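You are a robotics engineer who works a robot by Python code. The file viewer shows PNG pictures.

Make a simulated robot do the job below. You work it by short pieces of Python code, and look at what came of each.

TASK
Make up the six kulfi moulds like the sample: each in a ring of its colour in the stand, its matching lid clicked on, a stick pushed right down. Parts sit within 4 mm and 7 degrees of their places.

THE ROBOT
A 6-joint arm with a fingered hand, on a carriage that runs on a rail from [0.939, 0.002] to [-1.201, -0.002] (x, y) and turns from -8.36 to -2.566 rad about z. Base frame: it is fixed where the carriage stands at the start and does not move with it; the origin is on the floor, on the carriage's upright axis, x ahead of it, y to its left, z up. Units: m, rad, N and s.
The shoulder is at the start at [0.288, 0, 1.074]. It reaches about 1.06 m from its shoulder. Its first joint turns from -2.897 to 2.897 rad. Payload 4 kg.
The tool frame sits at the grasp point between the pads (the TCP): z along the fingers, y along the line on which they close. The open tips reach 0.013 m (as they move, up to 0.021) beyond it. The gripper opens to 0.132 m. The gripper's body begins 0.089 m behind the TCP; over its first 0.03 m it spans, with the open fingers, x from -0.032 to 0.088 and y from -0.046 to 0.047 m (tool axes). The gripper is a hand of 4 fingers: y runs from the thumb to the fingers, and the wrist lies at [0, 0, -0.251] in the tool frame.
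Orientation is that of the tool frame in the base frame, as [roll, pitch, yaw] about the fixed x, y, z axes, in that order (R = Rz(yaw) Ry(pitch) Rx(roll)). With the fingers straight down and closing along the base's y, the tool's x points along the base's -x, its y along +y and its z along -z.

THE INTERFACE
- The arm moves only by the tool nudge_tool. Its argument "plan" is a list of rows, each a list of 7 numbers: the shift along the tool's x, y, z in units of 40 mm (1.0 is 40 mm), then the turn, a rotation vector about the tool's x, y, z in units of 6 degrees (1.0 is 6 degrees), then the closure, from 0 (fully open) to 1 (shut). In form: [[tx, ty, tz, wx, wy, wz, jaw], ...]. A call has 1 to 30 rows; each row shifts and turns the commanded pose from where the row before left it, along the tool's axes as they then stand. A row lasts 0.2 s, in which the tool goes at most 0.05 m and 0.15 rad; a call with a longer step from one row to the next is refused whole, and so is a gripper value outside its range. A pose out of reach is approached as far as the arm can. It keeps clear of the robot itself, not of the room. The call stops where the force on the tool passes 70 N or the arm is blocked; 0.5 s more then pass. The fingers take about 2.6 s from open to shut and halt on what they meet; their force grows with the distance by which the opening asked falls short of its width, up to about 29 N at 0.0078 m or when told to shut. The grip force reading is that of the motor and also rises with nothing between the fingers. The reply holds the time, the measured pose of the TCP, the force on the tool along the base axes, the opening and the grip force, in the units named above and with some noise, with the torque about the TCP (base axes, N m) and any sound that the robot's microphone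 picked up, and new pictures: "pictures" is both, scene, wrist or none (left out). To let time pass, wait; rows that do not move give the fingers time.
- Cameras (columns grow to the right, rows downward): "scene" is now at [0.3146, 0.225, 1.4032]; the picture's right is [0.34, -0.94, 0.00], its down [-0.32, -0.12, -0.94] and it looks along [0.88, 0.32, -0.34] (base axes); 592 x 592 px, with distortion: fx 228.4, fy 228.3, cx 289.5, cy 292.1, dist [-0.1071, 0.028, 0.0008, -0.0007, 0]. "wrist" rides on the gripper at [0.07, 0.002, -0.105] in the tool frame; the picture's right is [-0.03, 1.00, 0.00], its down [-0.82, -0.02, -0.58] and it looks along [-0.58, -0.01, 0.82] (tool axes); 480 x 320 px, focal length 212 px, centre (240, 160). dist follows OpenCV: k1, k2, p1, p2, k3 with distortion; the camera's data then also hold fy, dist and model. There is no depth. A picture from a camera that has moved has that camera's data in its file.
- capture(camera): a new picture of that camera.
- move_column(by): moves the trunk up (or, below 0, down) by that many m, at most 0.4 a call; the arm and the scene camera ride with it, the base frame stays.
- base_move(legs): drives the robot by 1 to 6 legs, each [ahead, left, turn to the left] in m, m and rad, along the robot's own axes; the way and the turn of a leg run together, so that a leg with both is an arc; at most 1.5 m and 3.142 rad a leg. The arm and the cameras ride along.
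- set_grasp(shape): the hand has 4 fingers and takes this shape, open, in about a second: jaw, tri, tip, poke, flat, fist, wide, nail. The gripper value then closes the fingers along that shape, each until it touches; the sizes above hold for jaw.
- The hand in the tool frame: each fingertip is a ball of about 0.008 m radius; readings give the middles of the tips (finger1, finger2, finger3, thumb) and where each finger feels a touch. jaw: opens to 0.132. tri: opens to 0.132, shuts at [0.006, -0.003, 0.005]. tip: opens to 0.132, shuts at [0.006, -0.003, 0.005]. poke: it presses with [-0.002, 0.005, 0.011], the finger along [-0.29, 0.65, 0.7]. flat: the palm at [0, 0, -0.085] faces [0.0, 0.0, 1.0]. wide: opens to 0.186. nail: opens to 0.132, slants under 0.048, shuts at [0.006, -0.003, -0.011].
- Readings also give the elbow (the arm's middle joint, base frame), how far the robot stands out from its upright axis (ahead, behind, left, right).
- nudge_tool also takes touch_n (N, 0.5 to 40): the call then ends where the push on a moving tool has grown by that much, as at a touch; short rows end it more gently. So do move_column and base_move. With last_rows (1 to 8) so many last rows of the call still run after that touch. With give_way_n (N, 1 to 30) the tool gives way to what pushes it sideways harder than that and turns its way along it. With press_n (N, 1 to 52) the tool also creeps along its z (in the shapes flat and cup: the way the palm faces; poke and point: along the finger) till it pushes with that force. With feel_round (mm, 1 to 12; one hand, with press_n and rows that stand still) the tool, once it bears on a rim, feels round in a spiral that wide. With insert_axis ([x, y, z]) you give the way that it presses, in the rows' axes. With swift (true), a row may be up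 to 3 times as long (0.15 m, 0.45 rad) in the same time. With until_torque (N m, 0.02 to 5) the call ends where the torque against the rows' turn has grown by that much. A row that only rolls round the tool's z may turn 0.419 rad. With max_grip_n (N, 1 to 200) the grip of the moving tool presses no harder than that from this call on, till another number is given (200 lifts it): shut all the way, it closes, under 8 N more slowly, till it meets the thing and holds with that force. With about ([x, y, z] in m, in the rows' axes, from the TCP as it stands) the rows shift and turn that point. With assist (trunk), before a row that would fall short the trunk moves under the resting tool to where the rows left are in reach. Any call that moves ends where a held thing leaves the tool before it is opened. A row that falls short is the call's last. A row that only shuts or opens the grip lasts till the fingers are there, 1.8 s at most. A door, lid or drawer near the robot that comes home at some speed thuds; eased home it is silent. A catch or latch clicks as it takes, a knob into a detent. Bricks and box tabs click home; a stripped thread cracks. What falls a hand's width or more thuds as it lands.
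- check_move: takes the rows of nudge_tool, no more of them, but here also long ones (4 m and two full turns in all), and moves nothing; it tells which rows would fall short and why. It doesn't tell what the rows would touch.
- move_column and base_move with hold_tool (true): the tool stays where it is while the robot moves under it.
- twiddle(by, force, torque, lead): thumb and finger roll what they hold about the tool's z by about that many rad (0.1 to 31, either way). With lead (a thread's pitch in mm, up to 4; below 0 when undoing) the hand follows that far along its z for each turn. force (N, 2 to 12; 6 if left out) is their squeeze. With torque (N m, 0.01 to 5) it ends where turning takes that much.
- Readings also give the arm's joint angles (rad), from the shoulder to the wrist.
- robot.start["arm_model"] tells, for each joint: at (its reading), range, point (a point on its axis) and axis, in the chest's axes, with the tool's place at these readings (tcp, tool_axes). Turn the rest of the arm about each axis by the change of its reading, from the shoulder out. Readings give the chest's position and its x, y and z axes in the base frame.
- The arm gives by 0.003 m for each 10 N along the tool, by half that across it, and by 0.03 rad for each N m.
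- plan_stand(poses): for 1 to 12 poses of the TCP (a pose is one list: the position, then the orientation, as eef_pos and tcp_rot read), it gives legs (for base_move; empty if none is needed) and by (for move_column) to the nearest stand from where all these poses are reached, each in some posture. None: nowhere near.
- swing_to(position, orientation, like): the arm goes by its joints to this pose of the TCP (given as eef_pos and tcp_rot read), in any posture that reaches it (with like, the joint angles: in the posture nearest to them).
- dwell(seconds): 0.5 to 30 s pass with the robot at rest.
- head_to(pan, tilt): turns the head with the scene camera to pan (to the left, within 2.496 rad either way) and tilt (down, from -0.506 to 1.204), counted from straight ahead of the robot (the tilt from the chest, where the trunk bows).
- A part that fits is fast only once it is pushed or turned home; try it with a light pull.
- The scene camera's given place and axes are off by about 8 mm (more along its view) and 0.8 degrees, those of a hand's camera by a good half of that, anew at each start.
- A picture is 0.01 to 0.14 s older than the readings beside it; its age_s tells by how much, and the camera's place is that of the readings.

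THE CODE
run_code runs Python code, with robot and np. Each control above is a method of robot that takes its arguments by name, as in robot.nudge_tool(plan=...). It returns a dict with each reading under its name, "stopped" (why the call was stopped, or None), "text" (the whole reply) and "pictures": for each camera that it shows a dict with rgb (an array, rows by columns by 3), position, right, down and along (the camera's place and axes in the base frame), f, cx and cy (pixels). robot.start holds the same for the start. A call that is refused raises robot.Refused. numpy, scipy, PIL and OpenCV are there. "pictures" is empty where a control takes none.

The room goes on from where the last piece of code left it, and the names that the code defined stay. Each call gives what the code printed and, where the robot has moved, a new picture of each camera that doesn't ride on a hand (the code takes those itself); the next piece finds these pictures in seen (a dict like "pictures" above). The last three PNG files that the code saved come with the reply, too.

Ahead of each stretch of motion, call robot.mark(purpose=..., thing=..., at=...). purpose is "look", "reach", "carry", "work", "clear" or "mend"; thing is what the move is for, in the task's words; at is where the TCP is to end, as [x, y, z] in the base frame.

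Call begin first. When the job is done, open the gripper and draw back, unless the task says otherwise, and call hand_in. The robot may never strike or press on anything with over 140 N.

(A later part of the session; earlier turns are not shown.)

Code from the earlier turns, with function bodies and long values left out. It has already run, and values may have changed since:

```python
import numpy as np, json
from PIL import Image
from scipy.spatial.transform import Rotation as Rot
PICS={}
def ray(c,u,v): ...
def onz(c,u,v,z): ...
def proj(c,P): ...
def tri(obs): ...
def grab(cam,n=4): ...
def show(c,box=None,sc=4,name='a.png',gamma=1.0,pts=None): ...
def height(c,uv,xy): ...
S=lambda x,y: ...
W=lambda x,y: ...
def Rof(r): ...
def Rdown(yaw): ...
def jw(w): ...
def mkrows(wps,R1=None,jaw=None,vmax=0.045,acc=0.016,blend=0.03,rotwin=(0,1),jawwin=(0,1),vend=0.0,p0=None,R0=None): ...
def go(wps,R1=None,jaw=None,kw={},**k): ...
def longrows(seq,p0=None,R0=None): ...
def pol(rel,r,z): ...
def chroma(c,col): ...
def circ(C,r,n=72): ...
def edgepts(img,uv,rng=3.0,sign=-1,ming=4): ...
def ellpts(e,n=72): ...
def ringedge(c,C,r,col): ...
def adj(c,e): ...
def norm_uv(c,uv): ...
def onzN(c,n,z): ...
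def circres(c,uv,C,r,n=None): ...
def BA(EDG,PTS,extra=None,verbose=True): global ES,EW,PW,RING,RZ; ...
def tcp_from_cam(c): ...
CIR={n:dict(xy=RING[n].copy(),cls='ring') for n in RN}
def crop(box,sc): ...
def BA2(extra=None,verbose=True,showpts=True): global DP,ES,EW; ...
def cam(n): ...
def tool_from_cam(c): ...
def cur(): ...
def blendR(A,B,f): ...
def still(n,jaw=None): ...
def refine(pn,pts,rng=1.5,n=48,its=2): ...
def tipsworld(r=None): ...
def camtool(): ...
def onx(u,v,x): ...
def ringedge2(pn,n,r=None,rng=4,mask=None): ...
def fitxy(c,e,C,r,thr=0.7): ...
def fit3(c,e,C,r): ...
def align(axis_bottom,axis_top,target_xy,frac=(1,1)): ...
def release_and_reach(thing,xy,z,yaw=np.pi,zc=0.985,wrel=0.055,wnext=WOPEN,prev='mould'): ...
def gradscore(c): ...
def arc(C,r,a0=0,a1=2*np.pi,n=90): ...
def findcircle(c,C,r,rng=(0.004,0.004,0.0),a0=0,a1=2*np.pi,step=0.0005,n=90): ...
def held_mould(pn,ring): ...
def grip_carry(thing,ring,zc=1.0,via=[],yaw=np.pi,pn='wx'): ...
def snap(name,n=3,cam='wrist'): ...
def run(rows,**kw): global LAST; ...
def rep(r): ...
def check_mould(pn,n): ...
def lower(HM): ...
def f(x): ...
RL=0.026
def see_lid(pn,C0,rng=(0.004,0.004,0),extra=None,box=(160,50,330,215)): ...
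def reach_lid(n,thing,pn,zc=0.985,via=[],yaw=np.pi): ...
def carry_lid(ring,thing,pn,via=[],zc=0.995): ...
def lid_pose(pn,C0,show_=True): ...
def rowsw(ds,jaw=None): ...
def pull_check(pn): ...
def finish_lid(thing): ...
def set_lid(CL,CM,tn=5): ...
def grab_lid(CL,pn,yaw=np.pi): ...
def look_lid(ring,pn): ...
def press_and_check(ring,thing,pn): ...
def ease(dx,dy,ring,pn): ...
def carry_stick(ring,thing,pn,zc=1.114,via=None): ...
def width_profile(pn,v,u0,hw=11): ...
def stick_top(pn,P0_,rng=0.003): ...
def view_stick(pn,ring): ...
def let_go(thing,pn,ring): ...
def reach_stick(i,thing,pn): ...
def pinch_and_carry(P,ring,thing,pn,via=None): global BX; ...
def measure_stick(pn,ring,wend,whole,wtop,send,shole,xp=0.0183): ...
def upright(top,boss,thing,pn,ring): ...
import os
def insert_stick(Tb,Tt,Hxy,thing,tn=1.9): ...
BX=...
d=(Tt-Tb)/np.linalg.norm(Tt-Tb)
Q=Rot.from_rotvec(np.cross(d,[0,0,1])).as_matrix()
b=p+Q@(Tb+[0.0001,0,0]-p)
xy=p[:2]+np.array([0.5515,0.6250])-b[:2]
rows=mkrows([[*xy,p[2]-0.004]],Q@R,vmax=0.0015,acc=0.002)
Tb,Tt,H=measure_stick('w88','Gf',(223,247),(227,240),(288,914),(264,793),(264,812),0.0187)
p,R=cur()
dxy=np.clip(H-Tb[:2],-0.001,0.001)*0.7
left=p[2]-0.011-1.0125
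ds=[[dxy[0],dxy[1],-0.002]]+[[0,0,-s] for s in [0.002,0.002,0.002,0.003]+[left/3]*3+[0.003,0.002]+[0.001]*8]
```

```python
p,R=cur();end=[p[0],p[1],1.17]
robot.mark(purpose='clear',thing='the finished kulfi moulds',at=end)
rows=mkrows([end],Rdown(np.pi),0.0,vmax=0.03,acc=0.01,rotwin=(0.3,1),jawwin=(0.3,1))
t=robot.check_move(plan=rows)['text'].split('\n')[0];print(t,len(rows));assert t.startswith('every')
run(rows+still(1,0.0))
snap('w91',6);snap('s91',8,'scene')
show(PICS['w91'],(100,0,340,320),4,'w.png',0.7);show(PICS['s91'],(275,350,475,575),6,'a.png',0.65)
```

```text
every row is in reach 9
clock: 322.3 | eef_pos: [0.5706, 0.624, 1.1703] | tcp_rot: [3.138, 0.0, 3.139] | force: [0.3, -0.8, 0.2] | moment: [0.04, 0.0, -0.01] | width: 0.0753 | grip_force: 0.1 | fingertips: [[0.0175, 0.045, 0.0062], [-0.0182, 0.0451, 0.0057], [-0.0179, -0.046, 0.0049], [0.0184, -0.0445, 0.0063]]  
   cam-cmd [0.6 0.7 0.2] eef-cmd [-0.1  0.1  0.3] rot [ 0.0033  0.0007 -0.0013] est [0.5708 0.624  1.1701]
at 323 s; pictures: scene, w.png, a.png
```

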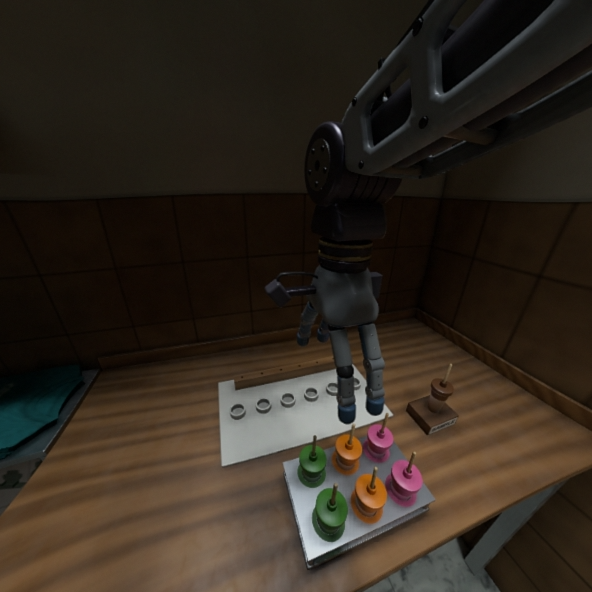

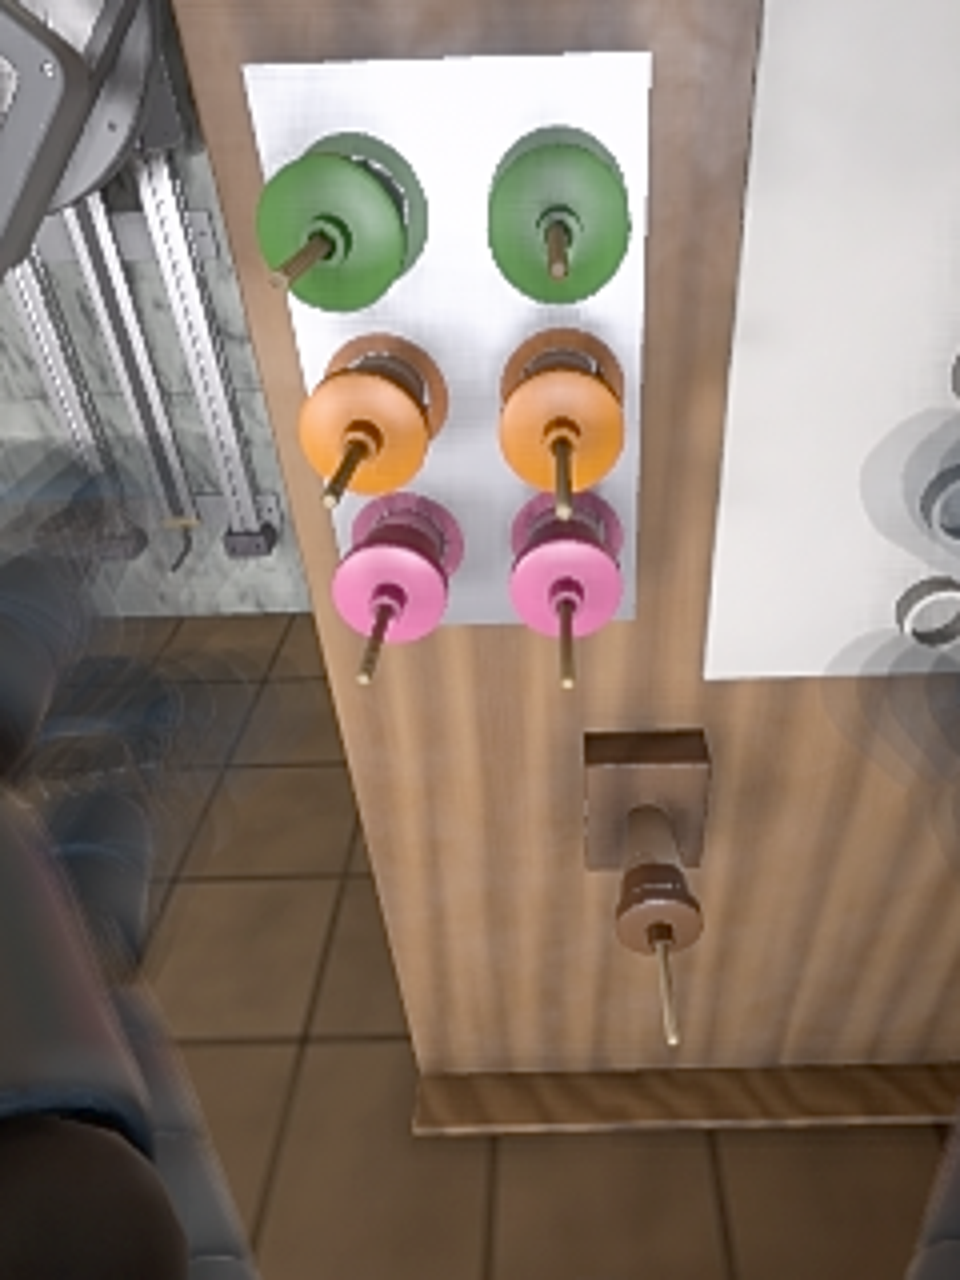

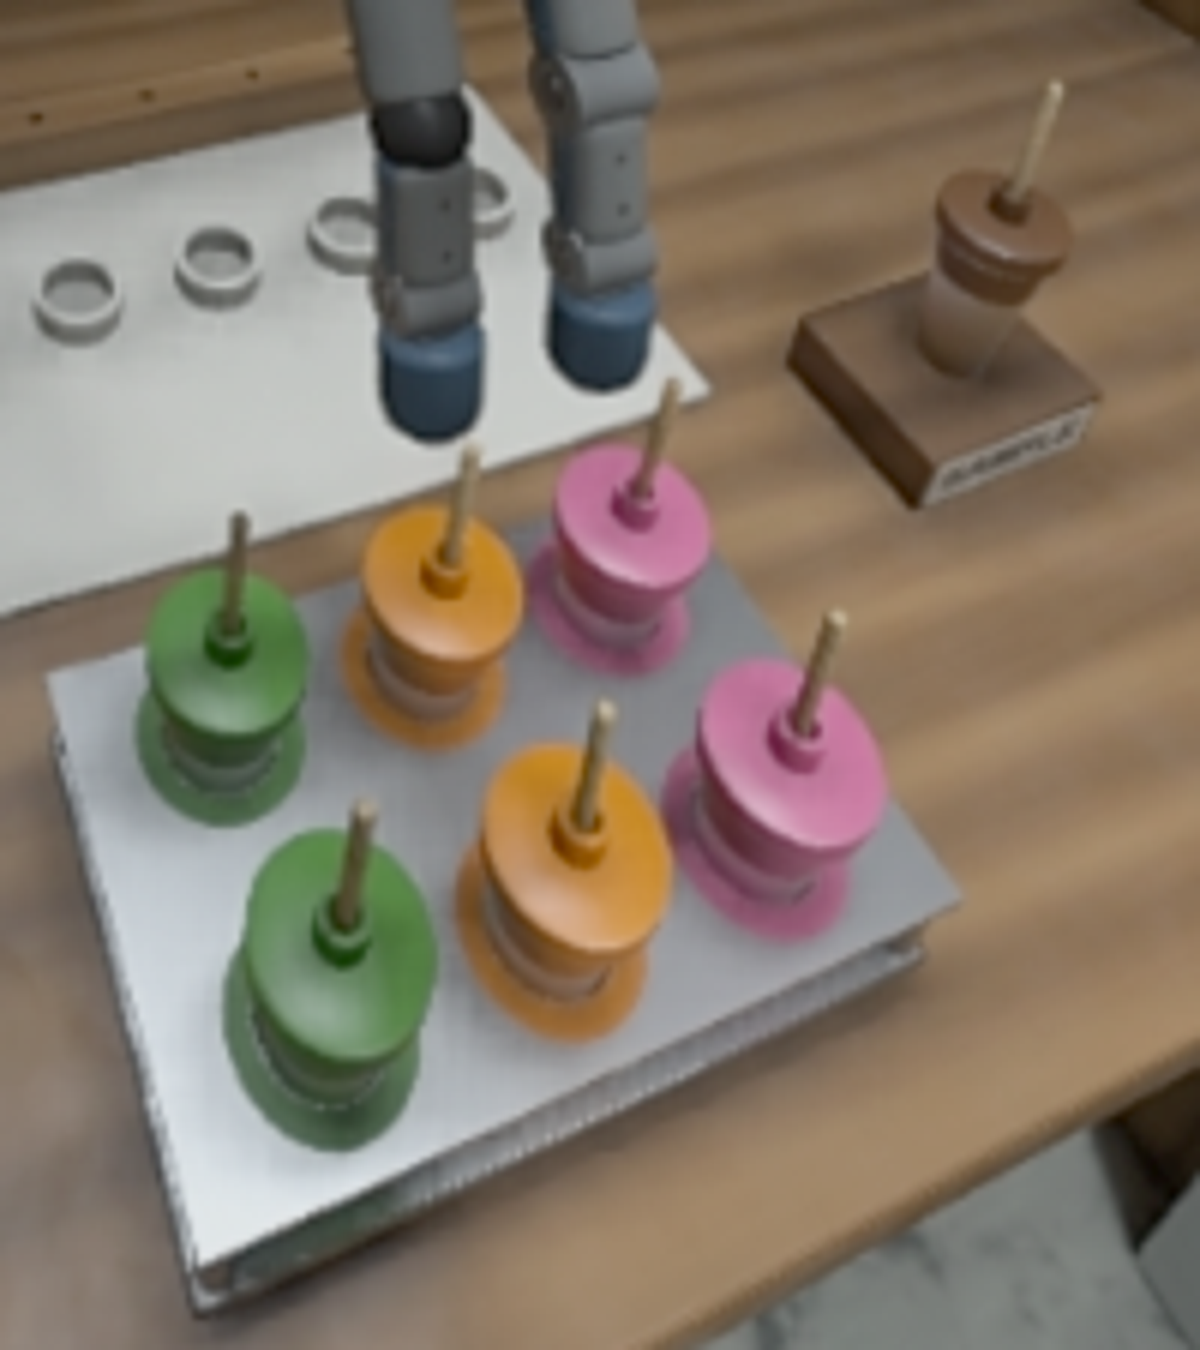

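```python
snap('w92',6);snap('s92',8,'scene')
A=crop((100,0),4);B=crop((275,350),6);cw,cs=cam('w92'),cam('s92')
D={'Gn':((278,280),(320,246),(365,811),(344,918)),
'Gf':((558,270),(558,234),(240,520),(231,629)),
'On':((330,499),(358,443),(606,711),(584,822)),
'Of':((565,513),(563,441),(472,455),(449,559)),
'Pn':((363,679),(387,605),(836,620),(802,731)),
'Pf':((568,683),(567,602),(674,388),(640,493)),
'sample':((673,1041),(660,942),(1056,89),(1015,196))}
for n,(wt,wb,st,sb) in D.items():
    T,e=tri([(cw,*A(*wt)),(cs,*B(*st))]);Hh,e2=tri([(cw,*A(*wb)),(cs,*B(*sb))])
    d=T-Hh;print(n,'top',T,'boss',Hh,'top-boss mm',np.round(d*1e3,1),'lean',round(np.degrees(np.hypot(*d[:2])/d[2]),1),'boss-ring',np.round((Hh[:2]-CIR[n]['xy'])*1e3,1) if n in CIR else '',np.round(np.abs(np.r_[e[0],e[1],e2[0],e2[1]]).max(),1))
show(PICS['w92'],(155,20,285,180),7,'w.png',0.7);show(PICS['w92'],(235,170,300,275),10,'a.png',0.7);show(PICS['s92'],(420,355,465,420),16,'b.png',0.65)
```

```text
Gn top [0.5525 0.5438 1.0162] boss [0.5529 0.5431 0.9607] top-boss mm [-0.4  0.6 55.4] lean 0.8 boss-ring [ 0.3 -1.3] 0.3
Gf top [0.5519 0.6239 1.0158] boss [0.5522 0.624  0.9591] top-boss mm [-0.3 -0.1 56.6] lean 0.3 boss-ring [-0.4 -0.5] 0.2
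On top [0.6221 0.5457 1.0148] boss [0.6257 0.5437 0.9582] top-boss mm [-3.5  1.9 56.6] lean 4.1 boss-ring [-1.9 -0.5] 0.7
Of top [0.6292 0.6241 1.0125] boss [0.6272 0.6239 0.9584] top-boss mm [ 1.9  0.2 54.1] lean 2.1 boss-ring [-0.3 -0.5] 0.8
Pn top [0.6969 0.5448 1.0152] boss [0.7022 0.5438 0.9559] top-boss mm [-5.3  1.  59.3] lean 5.2 boss-ring [-0.9 -0.5] 0.6
Pf top [0.7023 0.6235 1.0135] boss [0.7018 0.6239 0.9577] top-boss mm [ 0.6 -0.4 55.8] lean 0.7 boss-ring [-1.2 -0.4] 0.5
sample top [0.9213 0.6729 1.0347] boss [0.9224 0.6726 0.976 ] top-boss mm [-1.1  0.3 58.7] lean 1.1 boss-ring  0.6
at 323 s; pictures: w.png, a.png, b.png
```

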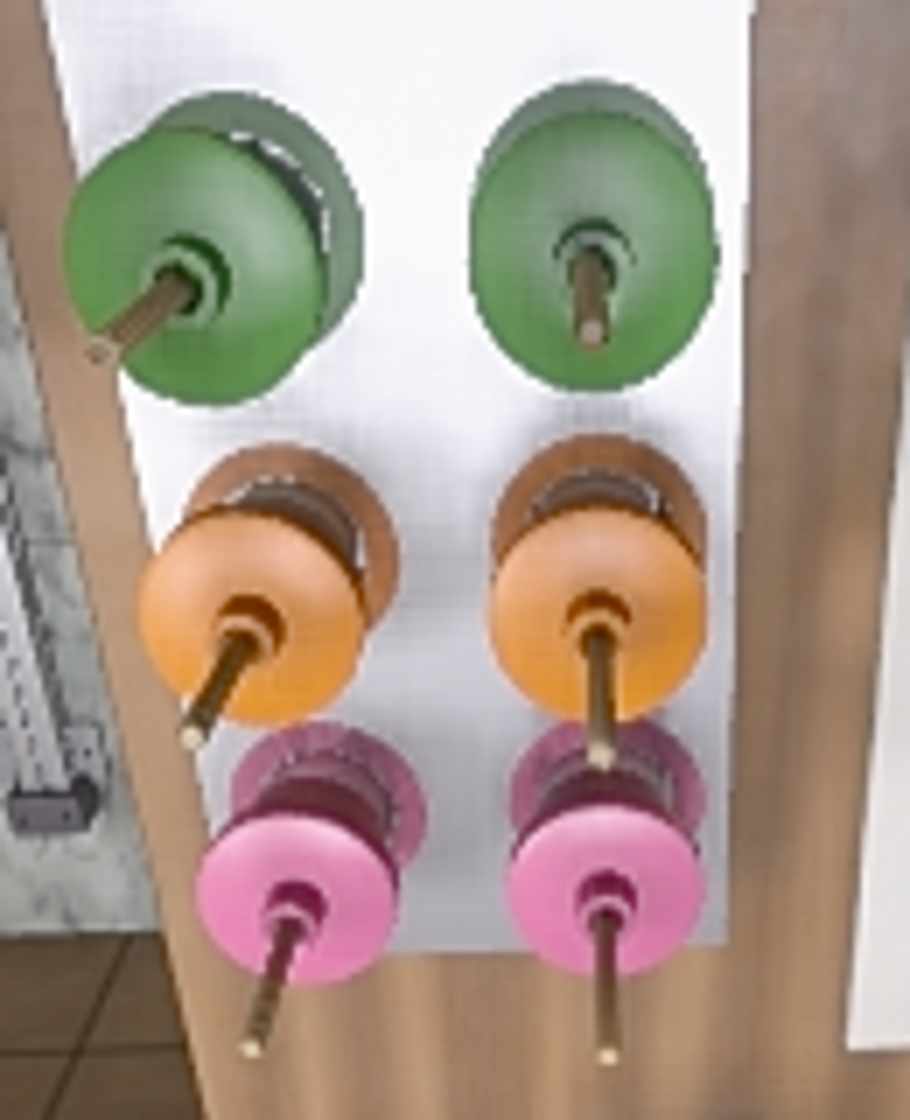

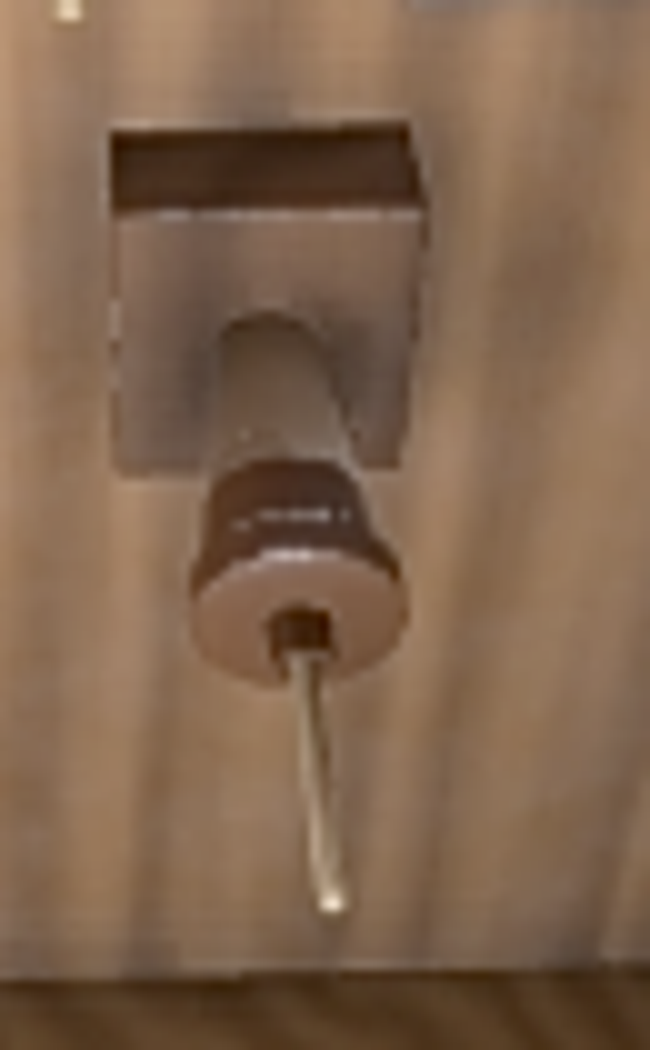

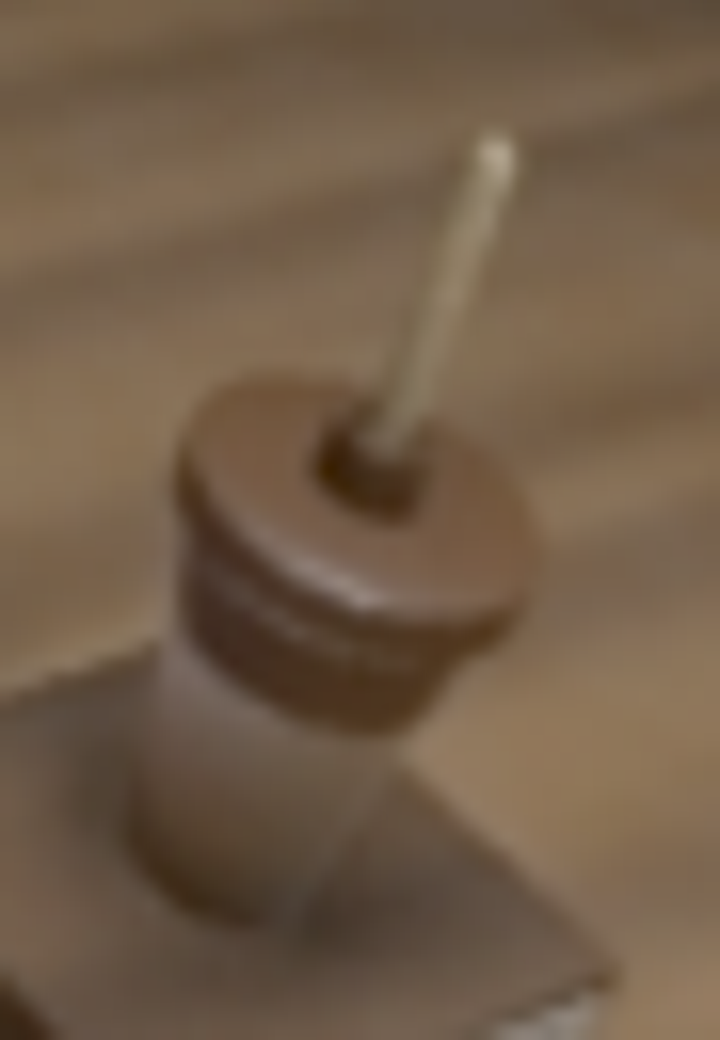

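```python
from PIL import ImageDraw
tiles=[];BOXES={}
views={'Pn':['w66','w76','w80','w92'],'On':['w70','w80','w85','w92']}
im=Image.new('RGB',(4*400,2*560))
for j,(n,ks) in enumerate(views.items()):
    for i,k in enumerate(ks):
        c=cam(k)
        C,s_=findcircle(c,[*CIR[n]['xy'],0.9465],RL,(0.004,0.004,0),step=0.001) if k not in('w66','w70') else findcircle(c,[*CIR[n]['xy'],0.9465],RL,(0.004,0.004,0),0.5*np.pi-0.2,1.5*np.pi+0.2,step=0.001)
        q=proj(c,[[C[0],C[1],z] for z in (0.9598,1.0145)])
        u,v=q.mean(0);box=(int(u)-25,int(v)-35,int(u)+25,int(v)+35);BOXES[n,k]=(box,C)
        show(PICS[k],box,8,'t.png',0.7,q);im.paste(Image.open('t.png'),(400*i,560*j))
        print(n,k,'lid',C,round(s_,1),'cam',c['position'],'pred top',np.round((q[1]+.5-box[:2])*8+[400*i,560*j]))
os.remove('t.png');im.save('w.png')
```

```text
Pn w66 lid [0.7071 0.5483 0.9465] 0.0 cam [0.4589 0.933  1.1016] pred top [-48. 496.]
Pn w76 lid [0.7018 0.5443 0.9465] 9.8 cam [0.6512 0.6243 1.2184] pred top [547. 339.]
Pn w80 lid [0.7016 0.5451 0.9465] 6.6 cam [0.5756 0.6239 1.2186] pred top [966. 375.]
Pn w92 lid [0.7022 0.5435 0.9465] 10.0 cam [0.5006 0.6243 1.2747] pred top [1388.  362.]
On w70 lid [0.6316 0.5483 0.9465] 0.0 cam [0.5171 0.9332 1.1017] pred top [-356. 1071.]
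On w80 lid [0.6268 0.5445 0.9465] 10.2 cam [0.5756 0.6239 1.2186] pred top [546. 902.]
On w85 lid [0.6256 0.5445 0.9465] 6.5 cam [0.501  0.6243 1.2184] pred top [962. 937.]
On w92 lid [0.6256 0.5436 0.9465] 9.9 cam [0.5006 0.6243 1.2747] pred top [1380.  907.]
at 323 s; pictures: w.png
```

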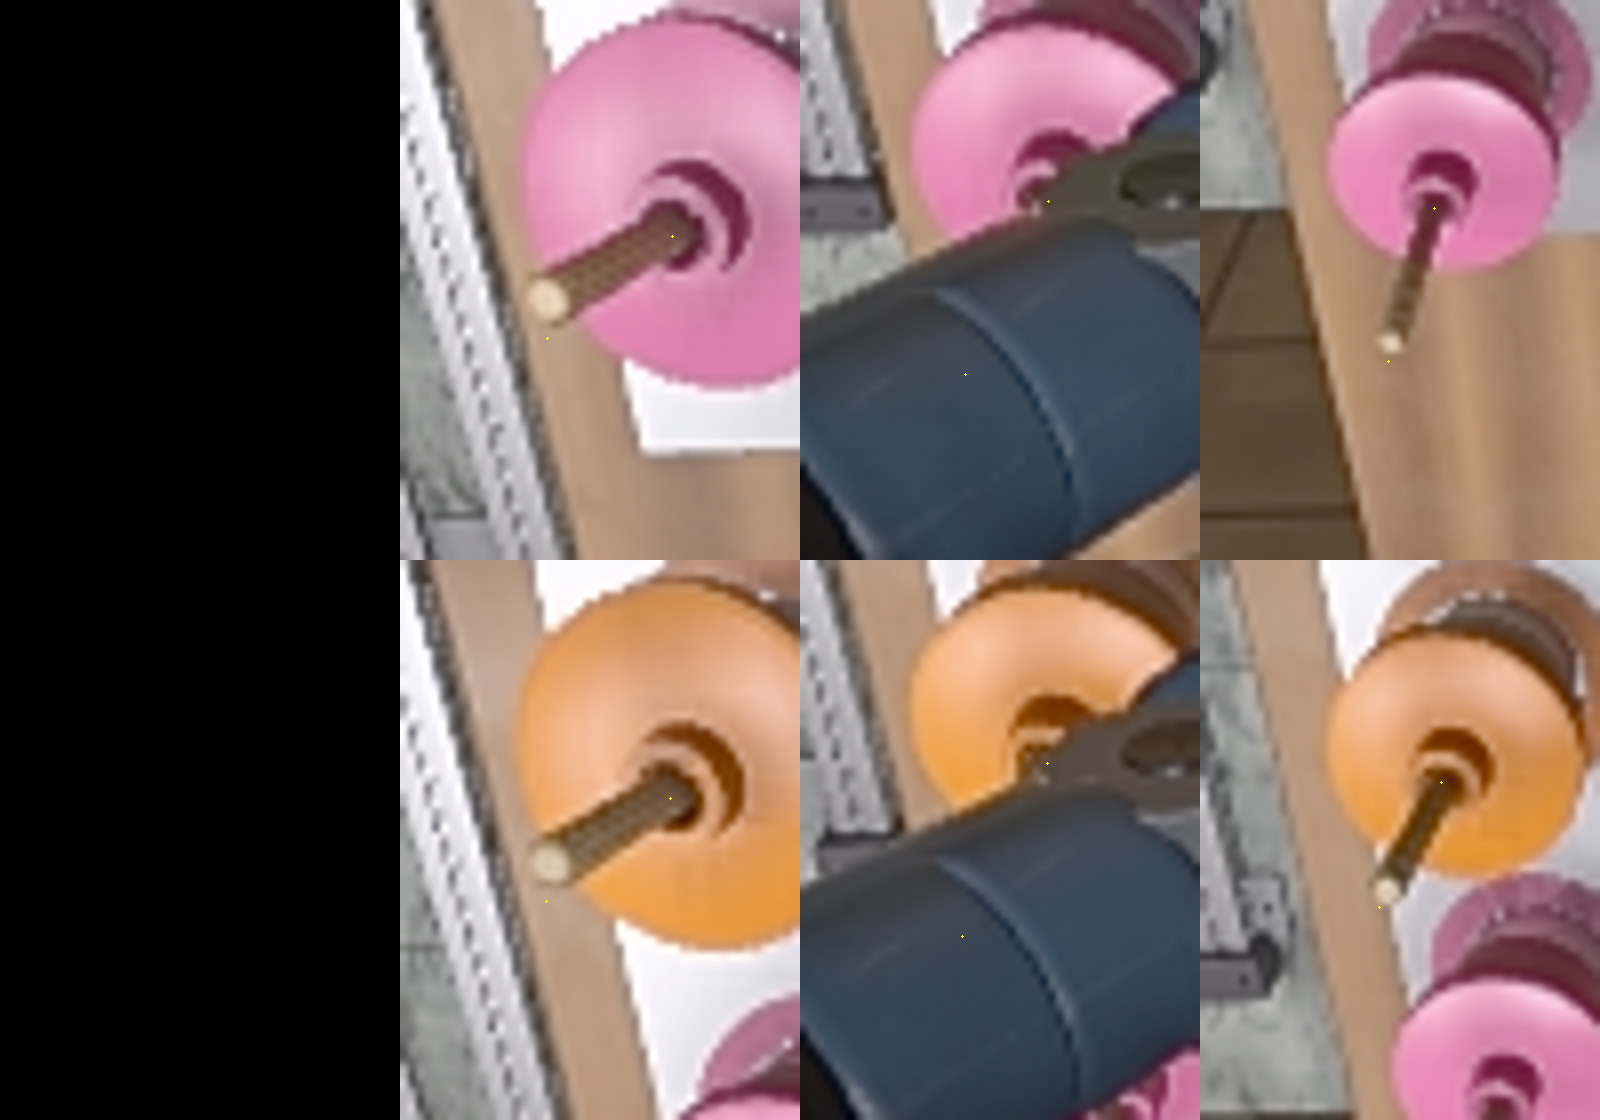

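```python
obs={('Pn','w76'):(548-400,301),('Pn','w92'):(1390-1200,342),('On','w80'):(549-400,864-560),('On','w92'):(1386-1200,888-560)}
L={}
for (n,k),uv in obs.items():
    box,C=BOXES[n,k];c=cam(k);px=crop(box[:2],8)(*uv);L.setdefault(n,[]).append((c,*px))
    print(n,k,[np.round((onz(c,*px,z)-C)[:2]*1e3,1) for z in(1.0125,1.0145)],'lid-ring',np.round((C[:2]-CIR[n]['xy'])*1e3,1))
for n in L:print(n,tri(L[n]))
for k in PICS:
    if k.startswith('w') and k[1:].isdigit() and 58<int(k[1:])<76:print(k,PICS[k]['tcp'][0])
```

```text
Pn w76 [array([-3.7,  0.4]), array([-4.2,  1.2])] lid-ring [-1.3  0. ]
Pn w92 [array([-3.3,  0.5]), array([-4.8,  1.1])] lid-ring [-0.9 -0.7]
On w80 [array([-3.7,  0.6]), array([-4.2,  1.4])] lid-ring [-0.8  0.3]
On w92 [array([-2.6,  1.1]), array([-3.5,  1.7])] lid-ring [-1.9 -0.7]
Pn (array([0.6979, 0.5447, 1.0137]), [array([-0.4,  0.1]), array([ 0.2, -0.1])])
On (array([0.6234, 0.5446, 1.0116]), [array([-0.2,  0.1]), array([ 0.1, -0.1])])
w59 [0.7213 0.5441 1.1146]
w60 [0.7206 0.5426 1.0022]
w61 [0.7205 0.5426 1.0022]
w62 [0.727  0.5443 1.    ]
w63 [0.727  0.5443 1.    ]
w64 [0.7197 0.5459 1.0026]
w65 [0.7197 0.5458 1.0026]
w66 [0.529  0.9325 0.9969]
w67 [0.6459 0.5436 1.1141]
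w68 [0.6462 0.5461 1.0038]
w69 [0.6461 0.5461 1.0038]
w70 [0.5874 0.933  0.9971]
w71 [0.5711 0.5445 1.1141]
w72 [0.5712 0.5415 1.0027]
w73 [0.5712 0.5415 1.0027]
w74 [0.5719 0.5444 1.0022]
w75 [0.6478 0.933  0.997 ]
at 323 s; pictures: none, as the robot has not moved
```

```python
im=Image.new('RGB',(1500,1200));BOX2={}
for j,(n,ks) in enumerate({'Pn':['w65','w78'],'On':['w69','w83']}.items()):
    x0=0
    for i,k in enumerate(ks):
        c=cam(k);C=BOXES[n,'w76' if n=='Pn' else 'w80'][1]
        q=proj(c,[[C[0],C[1],z] for z in (0.9598,1.0145)]);u,v=q.mean(0)
        w=30 if i==0 else 60
        box=(int(u)-w,int(v)-37,int(u)+w,int(v)+38);BOX2[n,k]=box
        show(PICS[k],box,8,'t.png',0.6,q);im.paste(Image.open('t.png'),(x0,600*j));x0+=w*16+10
        print(n,k,box)
os.remove('t.png');im.save('w.png')
c=cam('w87');A=crop((215,45),10)
print('hole dia',np.linalg.norm(onz(c,*A(233,222),0.9598)-onz(c,*A(320,222),0.9598)),'stick dia',np.linalg.norm(onz(c,*A(195,262),0.974)-onz(c,*A(251,262),0.974)))
```

```text
Pn w65 (207, 83, 267, 158)
Pn w78 (45, 87, 165, 162)
On w69 (206, 80, 266, 155)
On w83 (45, 84, 165, 159)
hole dia 0.009750689540374191 stick dia 0.005990347632757862
at 323 s; pictures: w.png
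```

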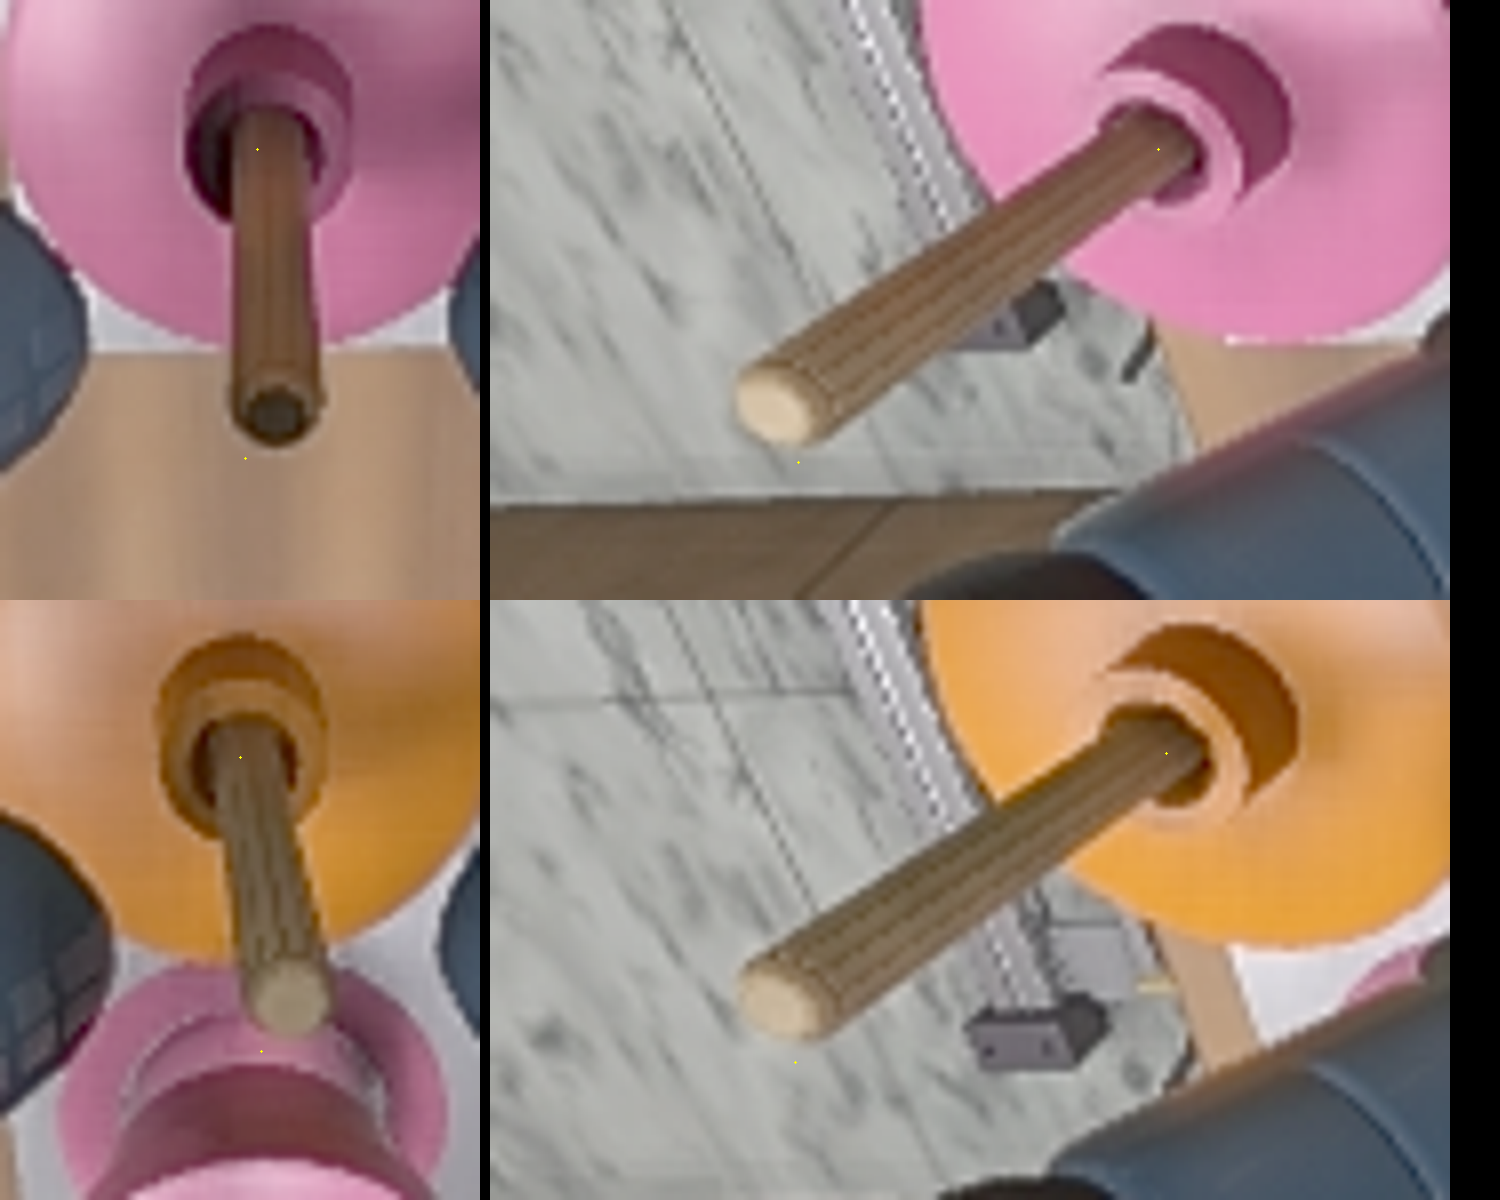

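```python
from scipy.optimize import least_squares
def px(n,k,x,y):
    x0=0 if k in('w65','w69') else 490;y0=0 if n=='Pn' else 600
    return crop(BOX2[n,k][:2],8)(x-x0,y-y0)
data={'Pn':{'w65':dict(hole=(268,153),top=(275,414),edges=[(232,180),(307,180),(232,340),(318,340)]),
            'w78':dict(hole=(1153,153),top=(775,406),edges=[(1000,204),(1060,258),(800,342),(880,400),(1080,146),(1130,210)])},
      'On':{'w69':dict(hole=(244,762),top=(288,999),edges=[(214,780),(288,780),(238,930),(320,930)]),
            'w83':dict(hole=(1158,755),top=(780,1002),edges=[(1000,803),(1060,866),(800,942),(880,1000),(1080,748),(1130,816)])}}
for n,V in data.items():
    rel={}
    for k,o in V.items():
        c=cam(k);H0=onz(c,*px(n,k,*o['hole']),0.9598);rel[k]=(c,H0)
    def res(x):
        b=np.array([x[0],x[1],0]);t=np.array([x[2],x[3],x[4]]);d=(t-b)/np.linalg.norm(t-b);out=[]
        for k,o in V.items():
            c,H0=rel[k]
            out+=list(proj(c,H0+t)[0]-np.array(px(n,k,*o['top'])))
            for e in o['edges']:
                o_,r_=ray(c,*px(n,k,*e));nn=np.cross(r_,d);nn/=np.linalg.norm(nn)
                out.append((abs((o_-H0-b)@nn)-0.003)/0.0006)
        return out
    s=least_squares(res,[-0.001,0,-0.004,0.001,0.055],x_scale=0.001);x=s.x
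    sl=(x[2:4]-x[:2])/x[4];foot=x[2:4]-sl*0.15
    print(n,'boss off',np.round(x[:2]*1e3,1),'top',np.round(x[2:]*1e3,1),'lean',round(np.degrees(np.linalg.norm(sl)),1),'foot',np.round(foot*1e3,1),'res',np.round(s.fun,1))
```

```text
Pn boss off [-0.7  0.1] top [-4.   1.1 55. ] lean 3.6 foot [ 4.9 -1.7] res [ 0.1 -0.8  0.2  0.2 -0.4 -0.1  0.2  1.  -0.4 -0.5 -0.7 -0.2  0.1  0.1]
On boss off [-0.8  0.2] top [-3.9  1.5 54.3] lean 3.5 foot [ 4.7 -2. ] res [ 0.1 -0.1  0.2  0.1 -0.6 -0.3  0.3  0.5 -0.2 -0.1 -1.  -0.2  0.2  0.1]
at 323 s; pictures: none, as the robot has not moved
```

```python
FIT={'On':(onz(cam('w69'),*px('On','w69',244,762),0.9598),np.array([-0.0008,0.0002,0]),np.array([-0.0039,0.0015,0.0543])),
     'Pn':(onz(cam('w65'),*px('Pn','w65',268,153),0.9598),np.array([-0.0007,0.0001,0]),np.array([-0.004,0.0011,0.055]))}
print(FIT)
def to_leaning(n,thing,pn,pre=[],**kw):
    H0,bo,to=FIT[n];b=H0+bo;d=(to-bo)/np.linalg.norm(to-bo);Q=Rot.from_rotvec(np.cross([0,0,1],d)).as_matrix()
    G=b+d*(0.998-b[2])/d[2];R1=Q@Rdown(np.pi);tgt=G-R1@[0.0185,0.0003,0.005]
    robot.mark(purpose='mend',thing=thing,at=list(tgt))
    rows=mkrows(pre+[tgt+d*0.046,tgt],R1,jw(0.022),**kw)
    t=robot.check_move(plan=rows)['text'].split('\n')[0];print(t,len(rows));assert t.startswith('every')
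    run(rows);snap(pn,5);c=cam(pn)
    show(PICS[pn],(205,70,275,160),10,'w.png',0.6,proj(c,[H0,H0+to]));return Q
Q=to_leaning('On','near orange stick, to set it plumb','w93',vmax=0.0135,acc=0.007,blend=0.018,jawwin=(0,0.25),rotwin=(0.1,0.7))
```

```text
{'On': (array([0.6272, 0.5448, 0.9598]), array([-0.0008,  0.0002,  0.    ]), array([-0.0039,  0.0015,  0.0543])), 'Pn': (array([0.7021, 0.5452, 0.9598]), array([-0.0007,  0.0001,  0.    ]), array([-0.004 ,  0.0011,  0.055 ]))}
every row is in reach 17
clock: 326.9 | eef_pos: [0.6424, 0.5463, 1.004] | tcp_rot: [-3.12, 0.057, -3.139] | force: [0.2, -0.5, -0.2] | moment: [0.01, 0.01, 0.03] | width: 0.0218 | grip_force: 0.1 | fingertips: [[0.018, 0.019, 0.0053], [-0.0181, 0.0195, 0.0053], [-0.0186, -0.0185, 0.0056], [0.0185, -0.0187, 0.0055]]  
   cam-cmd [ 0.7  1.3 -1.5] eef-cmd [-0.   0.5 -0.1] rot [0.0032 0.0008 0.0018] est [0.6425 0.5461 1.0038]
at 327 s; pictures: scene, w.png
```

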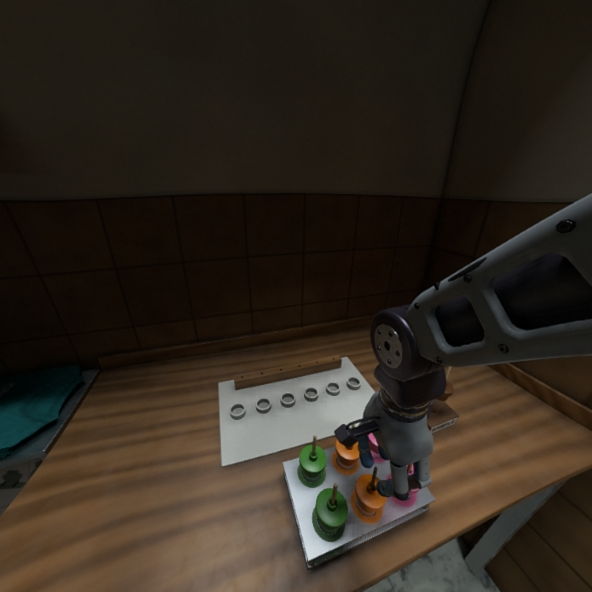

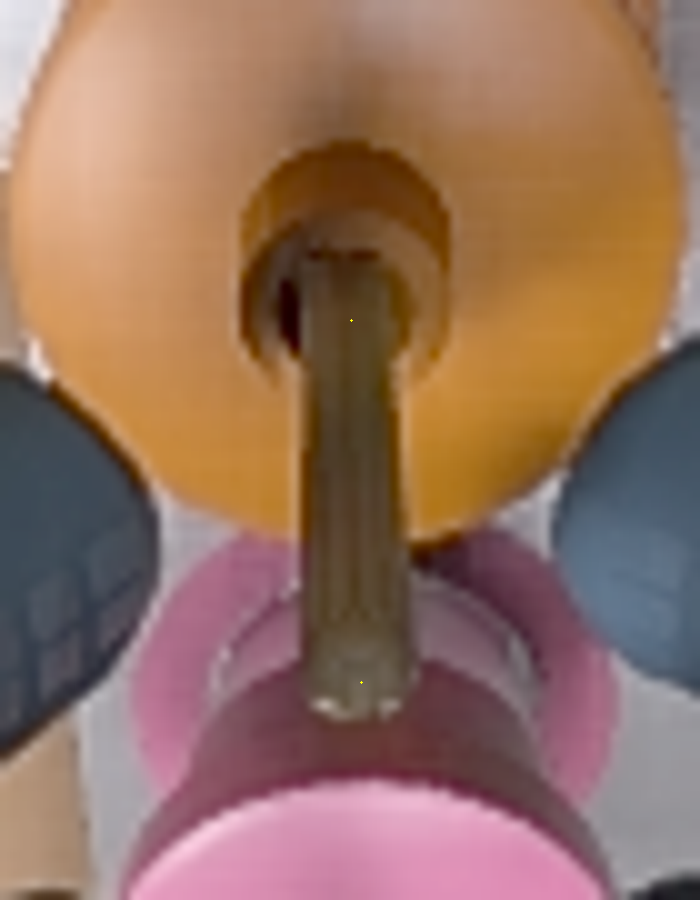

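```python
def plumb(n,pn,hole,top,Q,pn2,thing):
    c=cam(pn);A=crop((205,70),10);H=onz(c,*A(*hole),0.9598);T=onz(c,*A(*top),0.9598+FIT[n][2][2]);print('H',H,'T-H',T-H)
    r=run(still(1,1.0),max_grip_n=3);t=r['touch'];g=(np.array(t[0])+np.array(t[3]))/2;g[2]=0.005
    p,R=cur();b=H+FIT[n][1];d=(T-b)/np.linalg.norm(T-b);G0=T-d*((T-(p+R@g))@d);gv=R.T@(G0-p);print('pinch by touch',g,'by picture',gv)
    g=(g+gv)/2;g[2]=0.005;G0=p+R@g
    R2=Q.T@R;G1=np.array([H[0],H[1],G0[2]+0.0025]);p1=G1-R2@g
    robot.mark(purpose='mend',thing=thing,at=list(p1))
    run(mkrows([p+[0,0,0.002],p1],R2,vmax=0.002,acc=0.003,blend=0.001,rotwin=(0.25,1)))
    snap(pn2,5);c=cam(pn2);show(PICS[pn2],(205,70,275,160),10,'w.png',0.6,proj(c,[H,H+[0,0,0.0572]]));return H
H=plumb('On','w93',(345,312),(358,676),Q,'w94','near orange stick, to set it plumb')
```

```text
H [0.6266 0.5444 0.9598] T-H [-0.0036  0.0018  0.0543]
clock: 328.4 | eef_pos: [0.6424, 0.5462, 1.004] | tcp_rot: [-3.12, 0.057, -3.137] | force: [0.5, 0.0, -0.2] | mean force: [0.11, 0.23, -0.04] | moment: [-0.03, 0.0, -0.01] | width: 0.0002 | grip_force: 3.3 | fingertips: [[0.018, 0.0077, 0.0055], [-0.0183, 0.0058, 0.0047], [-0.0175, -0.0058, 0.0046], [0.018, -0.0092, 0.005]] | touch: [[0.0186, 0.0025, 0.0065], -, -, [0.0182, -0.0044, 0.0046]]  
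   cam-cmd [ 0.6  0.9 -1.2] eef-cmd [-0.1  0.1  0.2] rot [0.002  0.0006 0.0022] est [0.6426 0.5461 1.0037]
pinch by touch [ 0.0184 -0.001   0.005 ] by picture [ 0.0191 -0.0003  0.005 ]
clock: 329.5 | eef_pos: [0.646, 0.5445, 1.0061] | tcp_rot: [3.139, 0.004, -3.137] | force: [-0.9, 1.2, -0.8] | moment: [0.01, 0.0, -0.01] | width: 0.0002 | grip_force: 3.0 | fingertips: [[0.0189, 0.0076, 0.0061], [-0.0183, 0.0058, 0.0047], [-0.0175, -0.0058, 0.0046], [0.0184, -0.0083, 0.0056]] | touch: [[0.0192, 0.0031, 0.0063], -, -, [0.0191, -0.0029, 0.0059]]  
   cam-cmd [ 1.  -0.4 -1.7] eef-cmd [ 0.7 -0.5  0.9] rot [ 0.0025 -0.0034  0.0029] est [0.6456 0.5449 1.005 ]
at 330 s; pictures: scene, w.png
```

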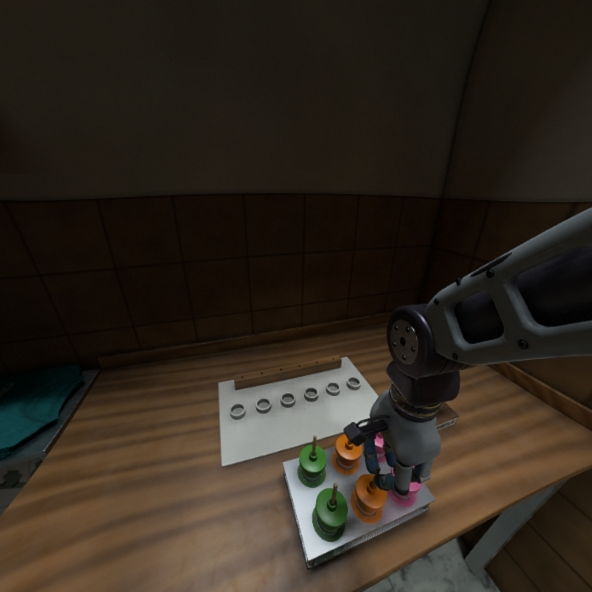

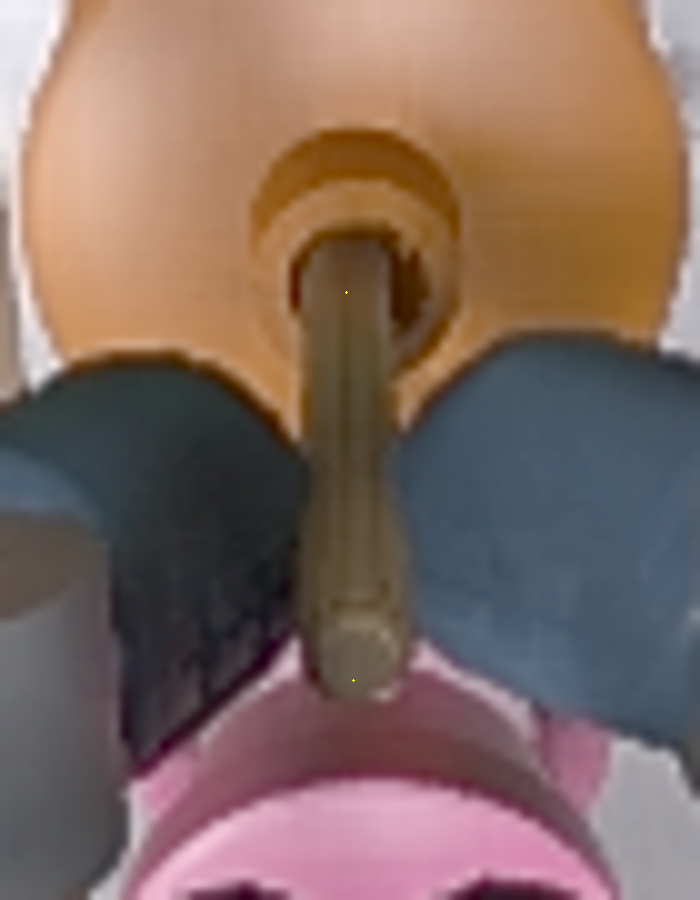

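```python
def seat(dxy,thing,pn,ring):
    p,R=cur();robot.mark(purpose='mend',thing=thing,at=[p[0]+dxy[0],p[1]+dxy[1],p[2]-0.003])
    r=run(rowsw([[dxy[0],dxy[1],-0.0007]]+[[0,0,-0.0008]]*6),touch_n=1.7);print('sank',p[2]-cur()[0][2])
    let_go(thing,pn,ring)
seat([0.0005,0.0004],'near orange stick','w95','On')
```

```text
clock: 331.3 | eef_pos: [0.646, 0.5455, 1.0025] | tcp_rot: [3.139, 0.004, -3.139] | force: [-0.2, 0.3, 0.8] | moment: [-0.05, 0.0, -0.01] | width: 0.0002 | grip_force: 3.3 | fingertips: [[0.0189, 0.0076, 0.0061], [-0.0183, 0.0058, 0.0047], [-0.0175, -0.0058, 0.0046], [0.0184, -0.0083, 0.0056]] | touch: [[0.0188, 0.0031, 0.005], -, -, [0.0196, -0.003, 0.0062]] | STOPPED: stopped in row 6: the force on the tool changed by as much as was asked
   cam-cmd [ 0.5 -0.2 -0.5] eef-cmd [-0.1  0.2  0.5] rot [ 0.0024 -0.0032  0.0003] est [0.6462 0.5453 1.002 ]
sank 0.0030483655775030982
clock: 332.8 | eef_pos: [0.646, 0.5455, 1.0023] | tcp_rot: [3.139, 0.004, -3.139] | force: [0.0, 0.3, 0.3] | mean force: [0.23, 0.12, 0.47] | moment: [-0.03, 0.0, 0.04] | width: 0.0215 | grip_force: 0.1 | fingertips: [[0.0181, 0.0184, 0.0054], [-0.0175, 0.0192, 0.004], [-0.018, -0.0188, 0.0054], [0.0182, -0.0186, 0.0059]]  
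   cam-cmd [ 0.4 -0.2 -0.7] eef-cmd [-0.2  0.2  0.3] rot [ 0.0016 -0.0024  0.0002] est [0.6462 0.5453 1.002 ]
lid [0.6258 0.5453 0.9465] 9.5
at 333 s; pictures: scene, w.png, b.png
```

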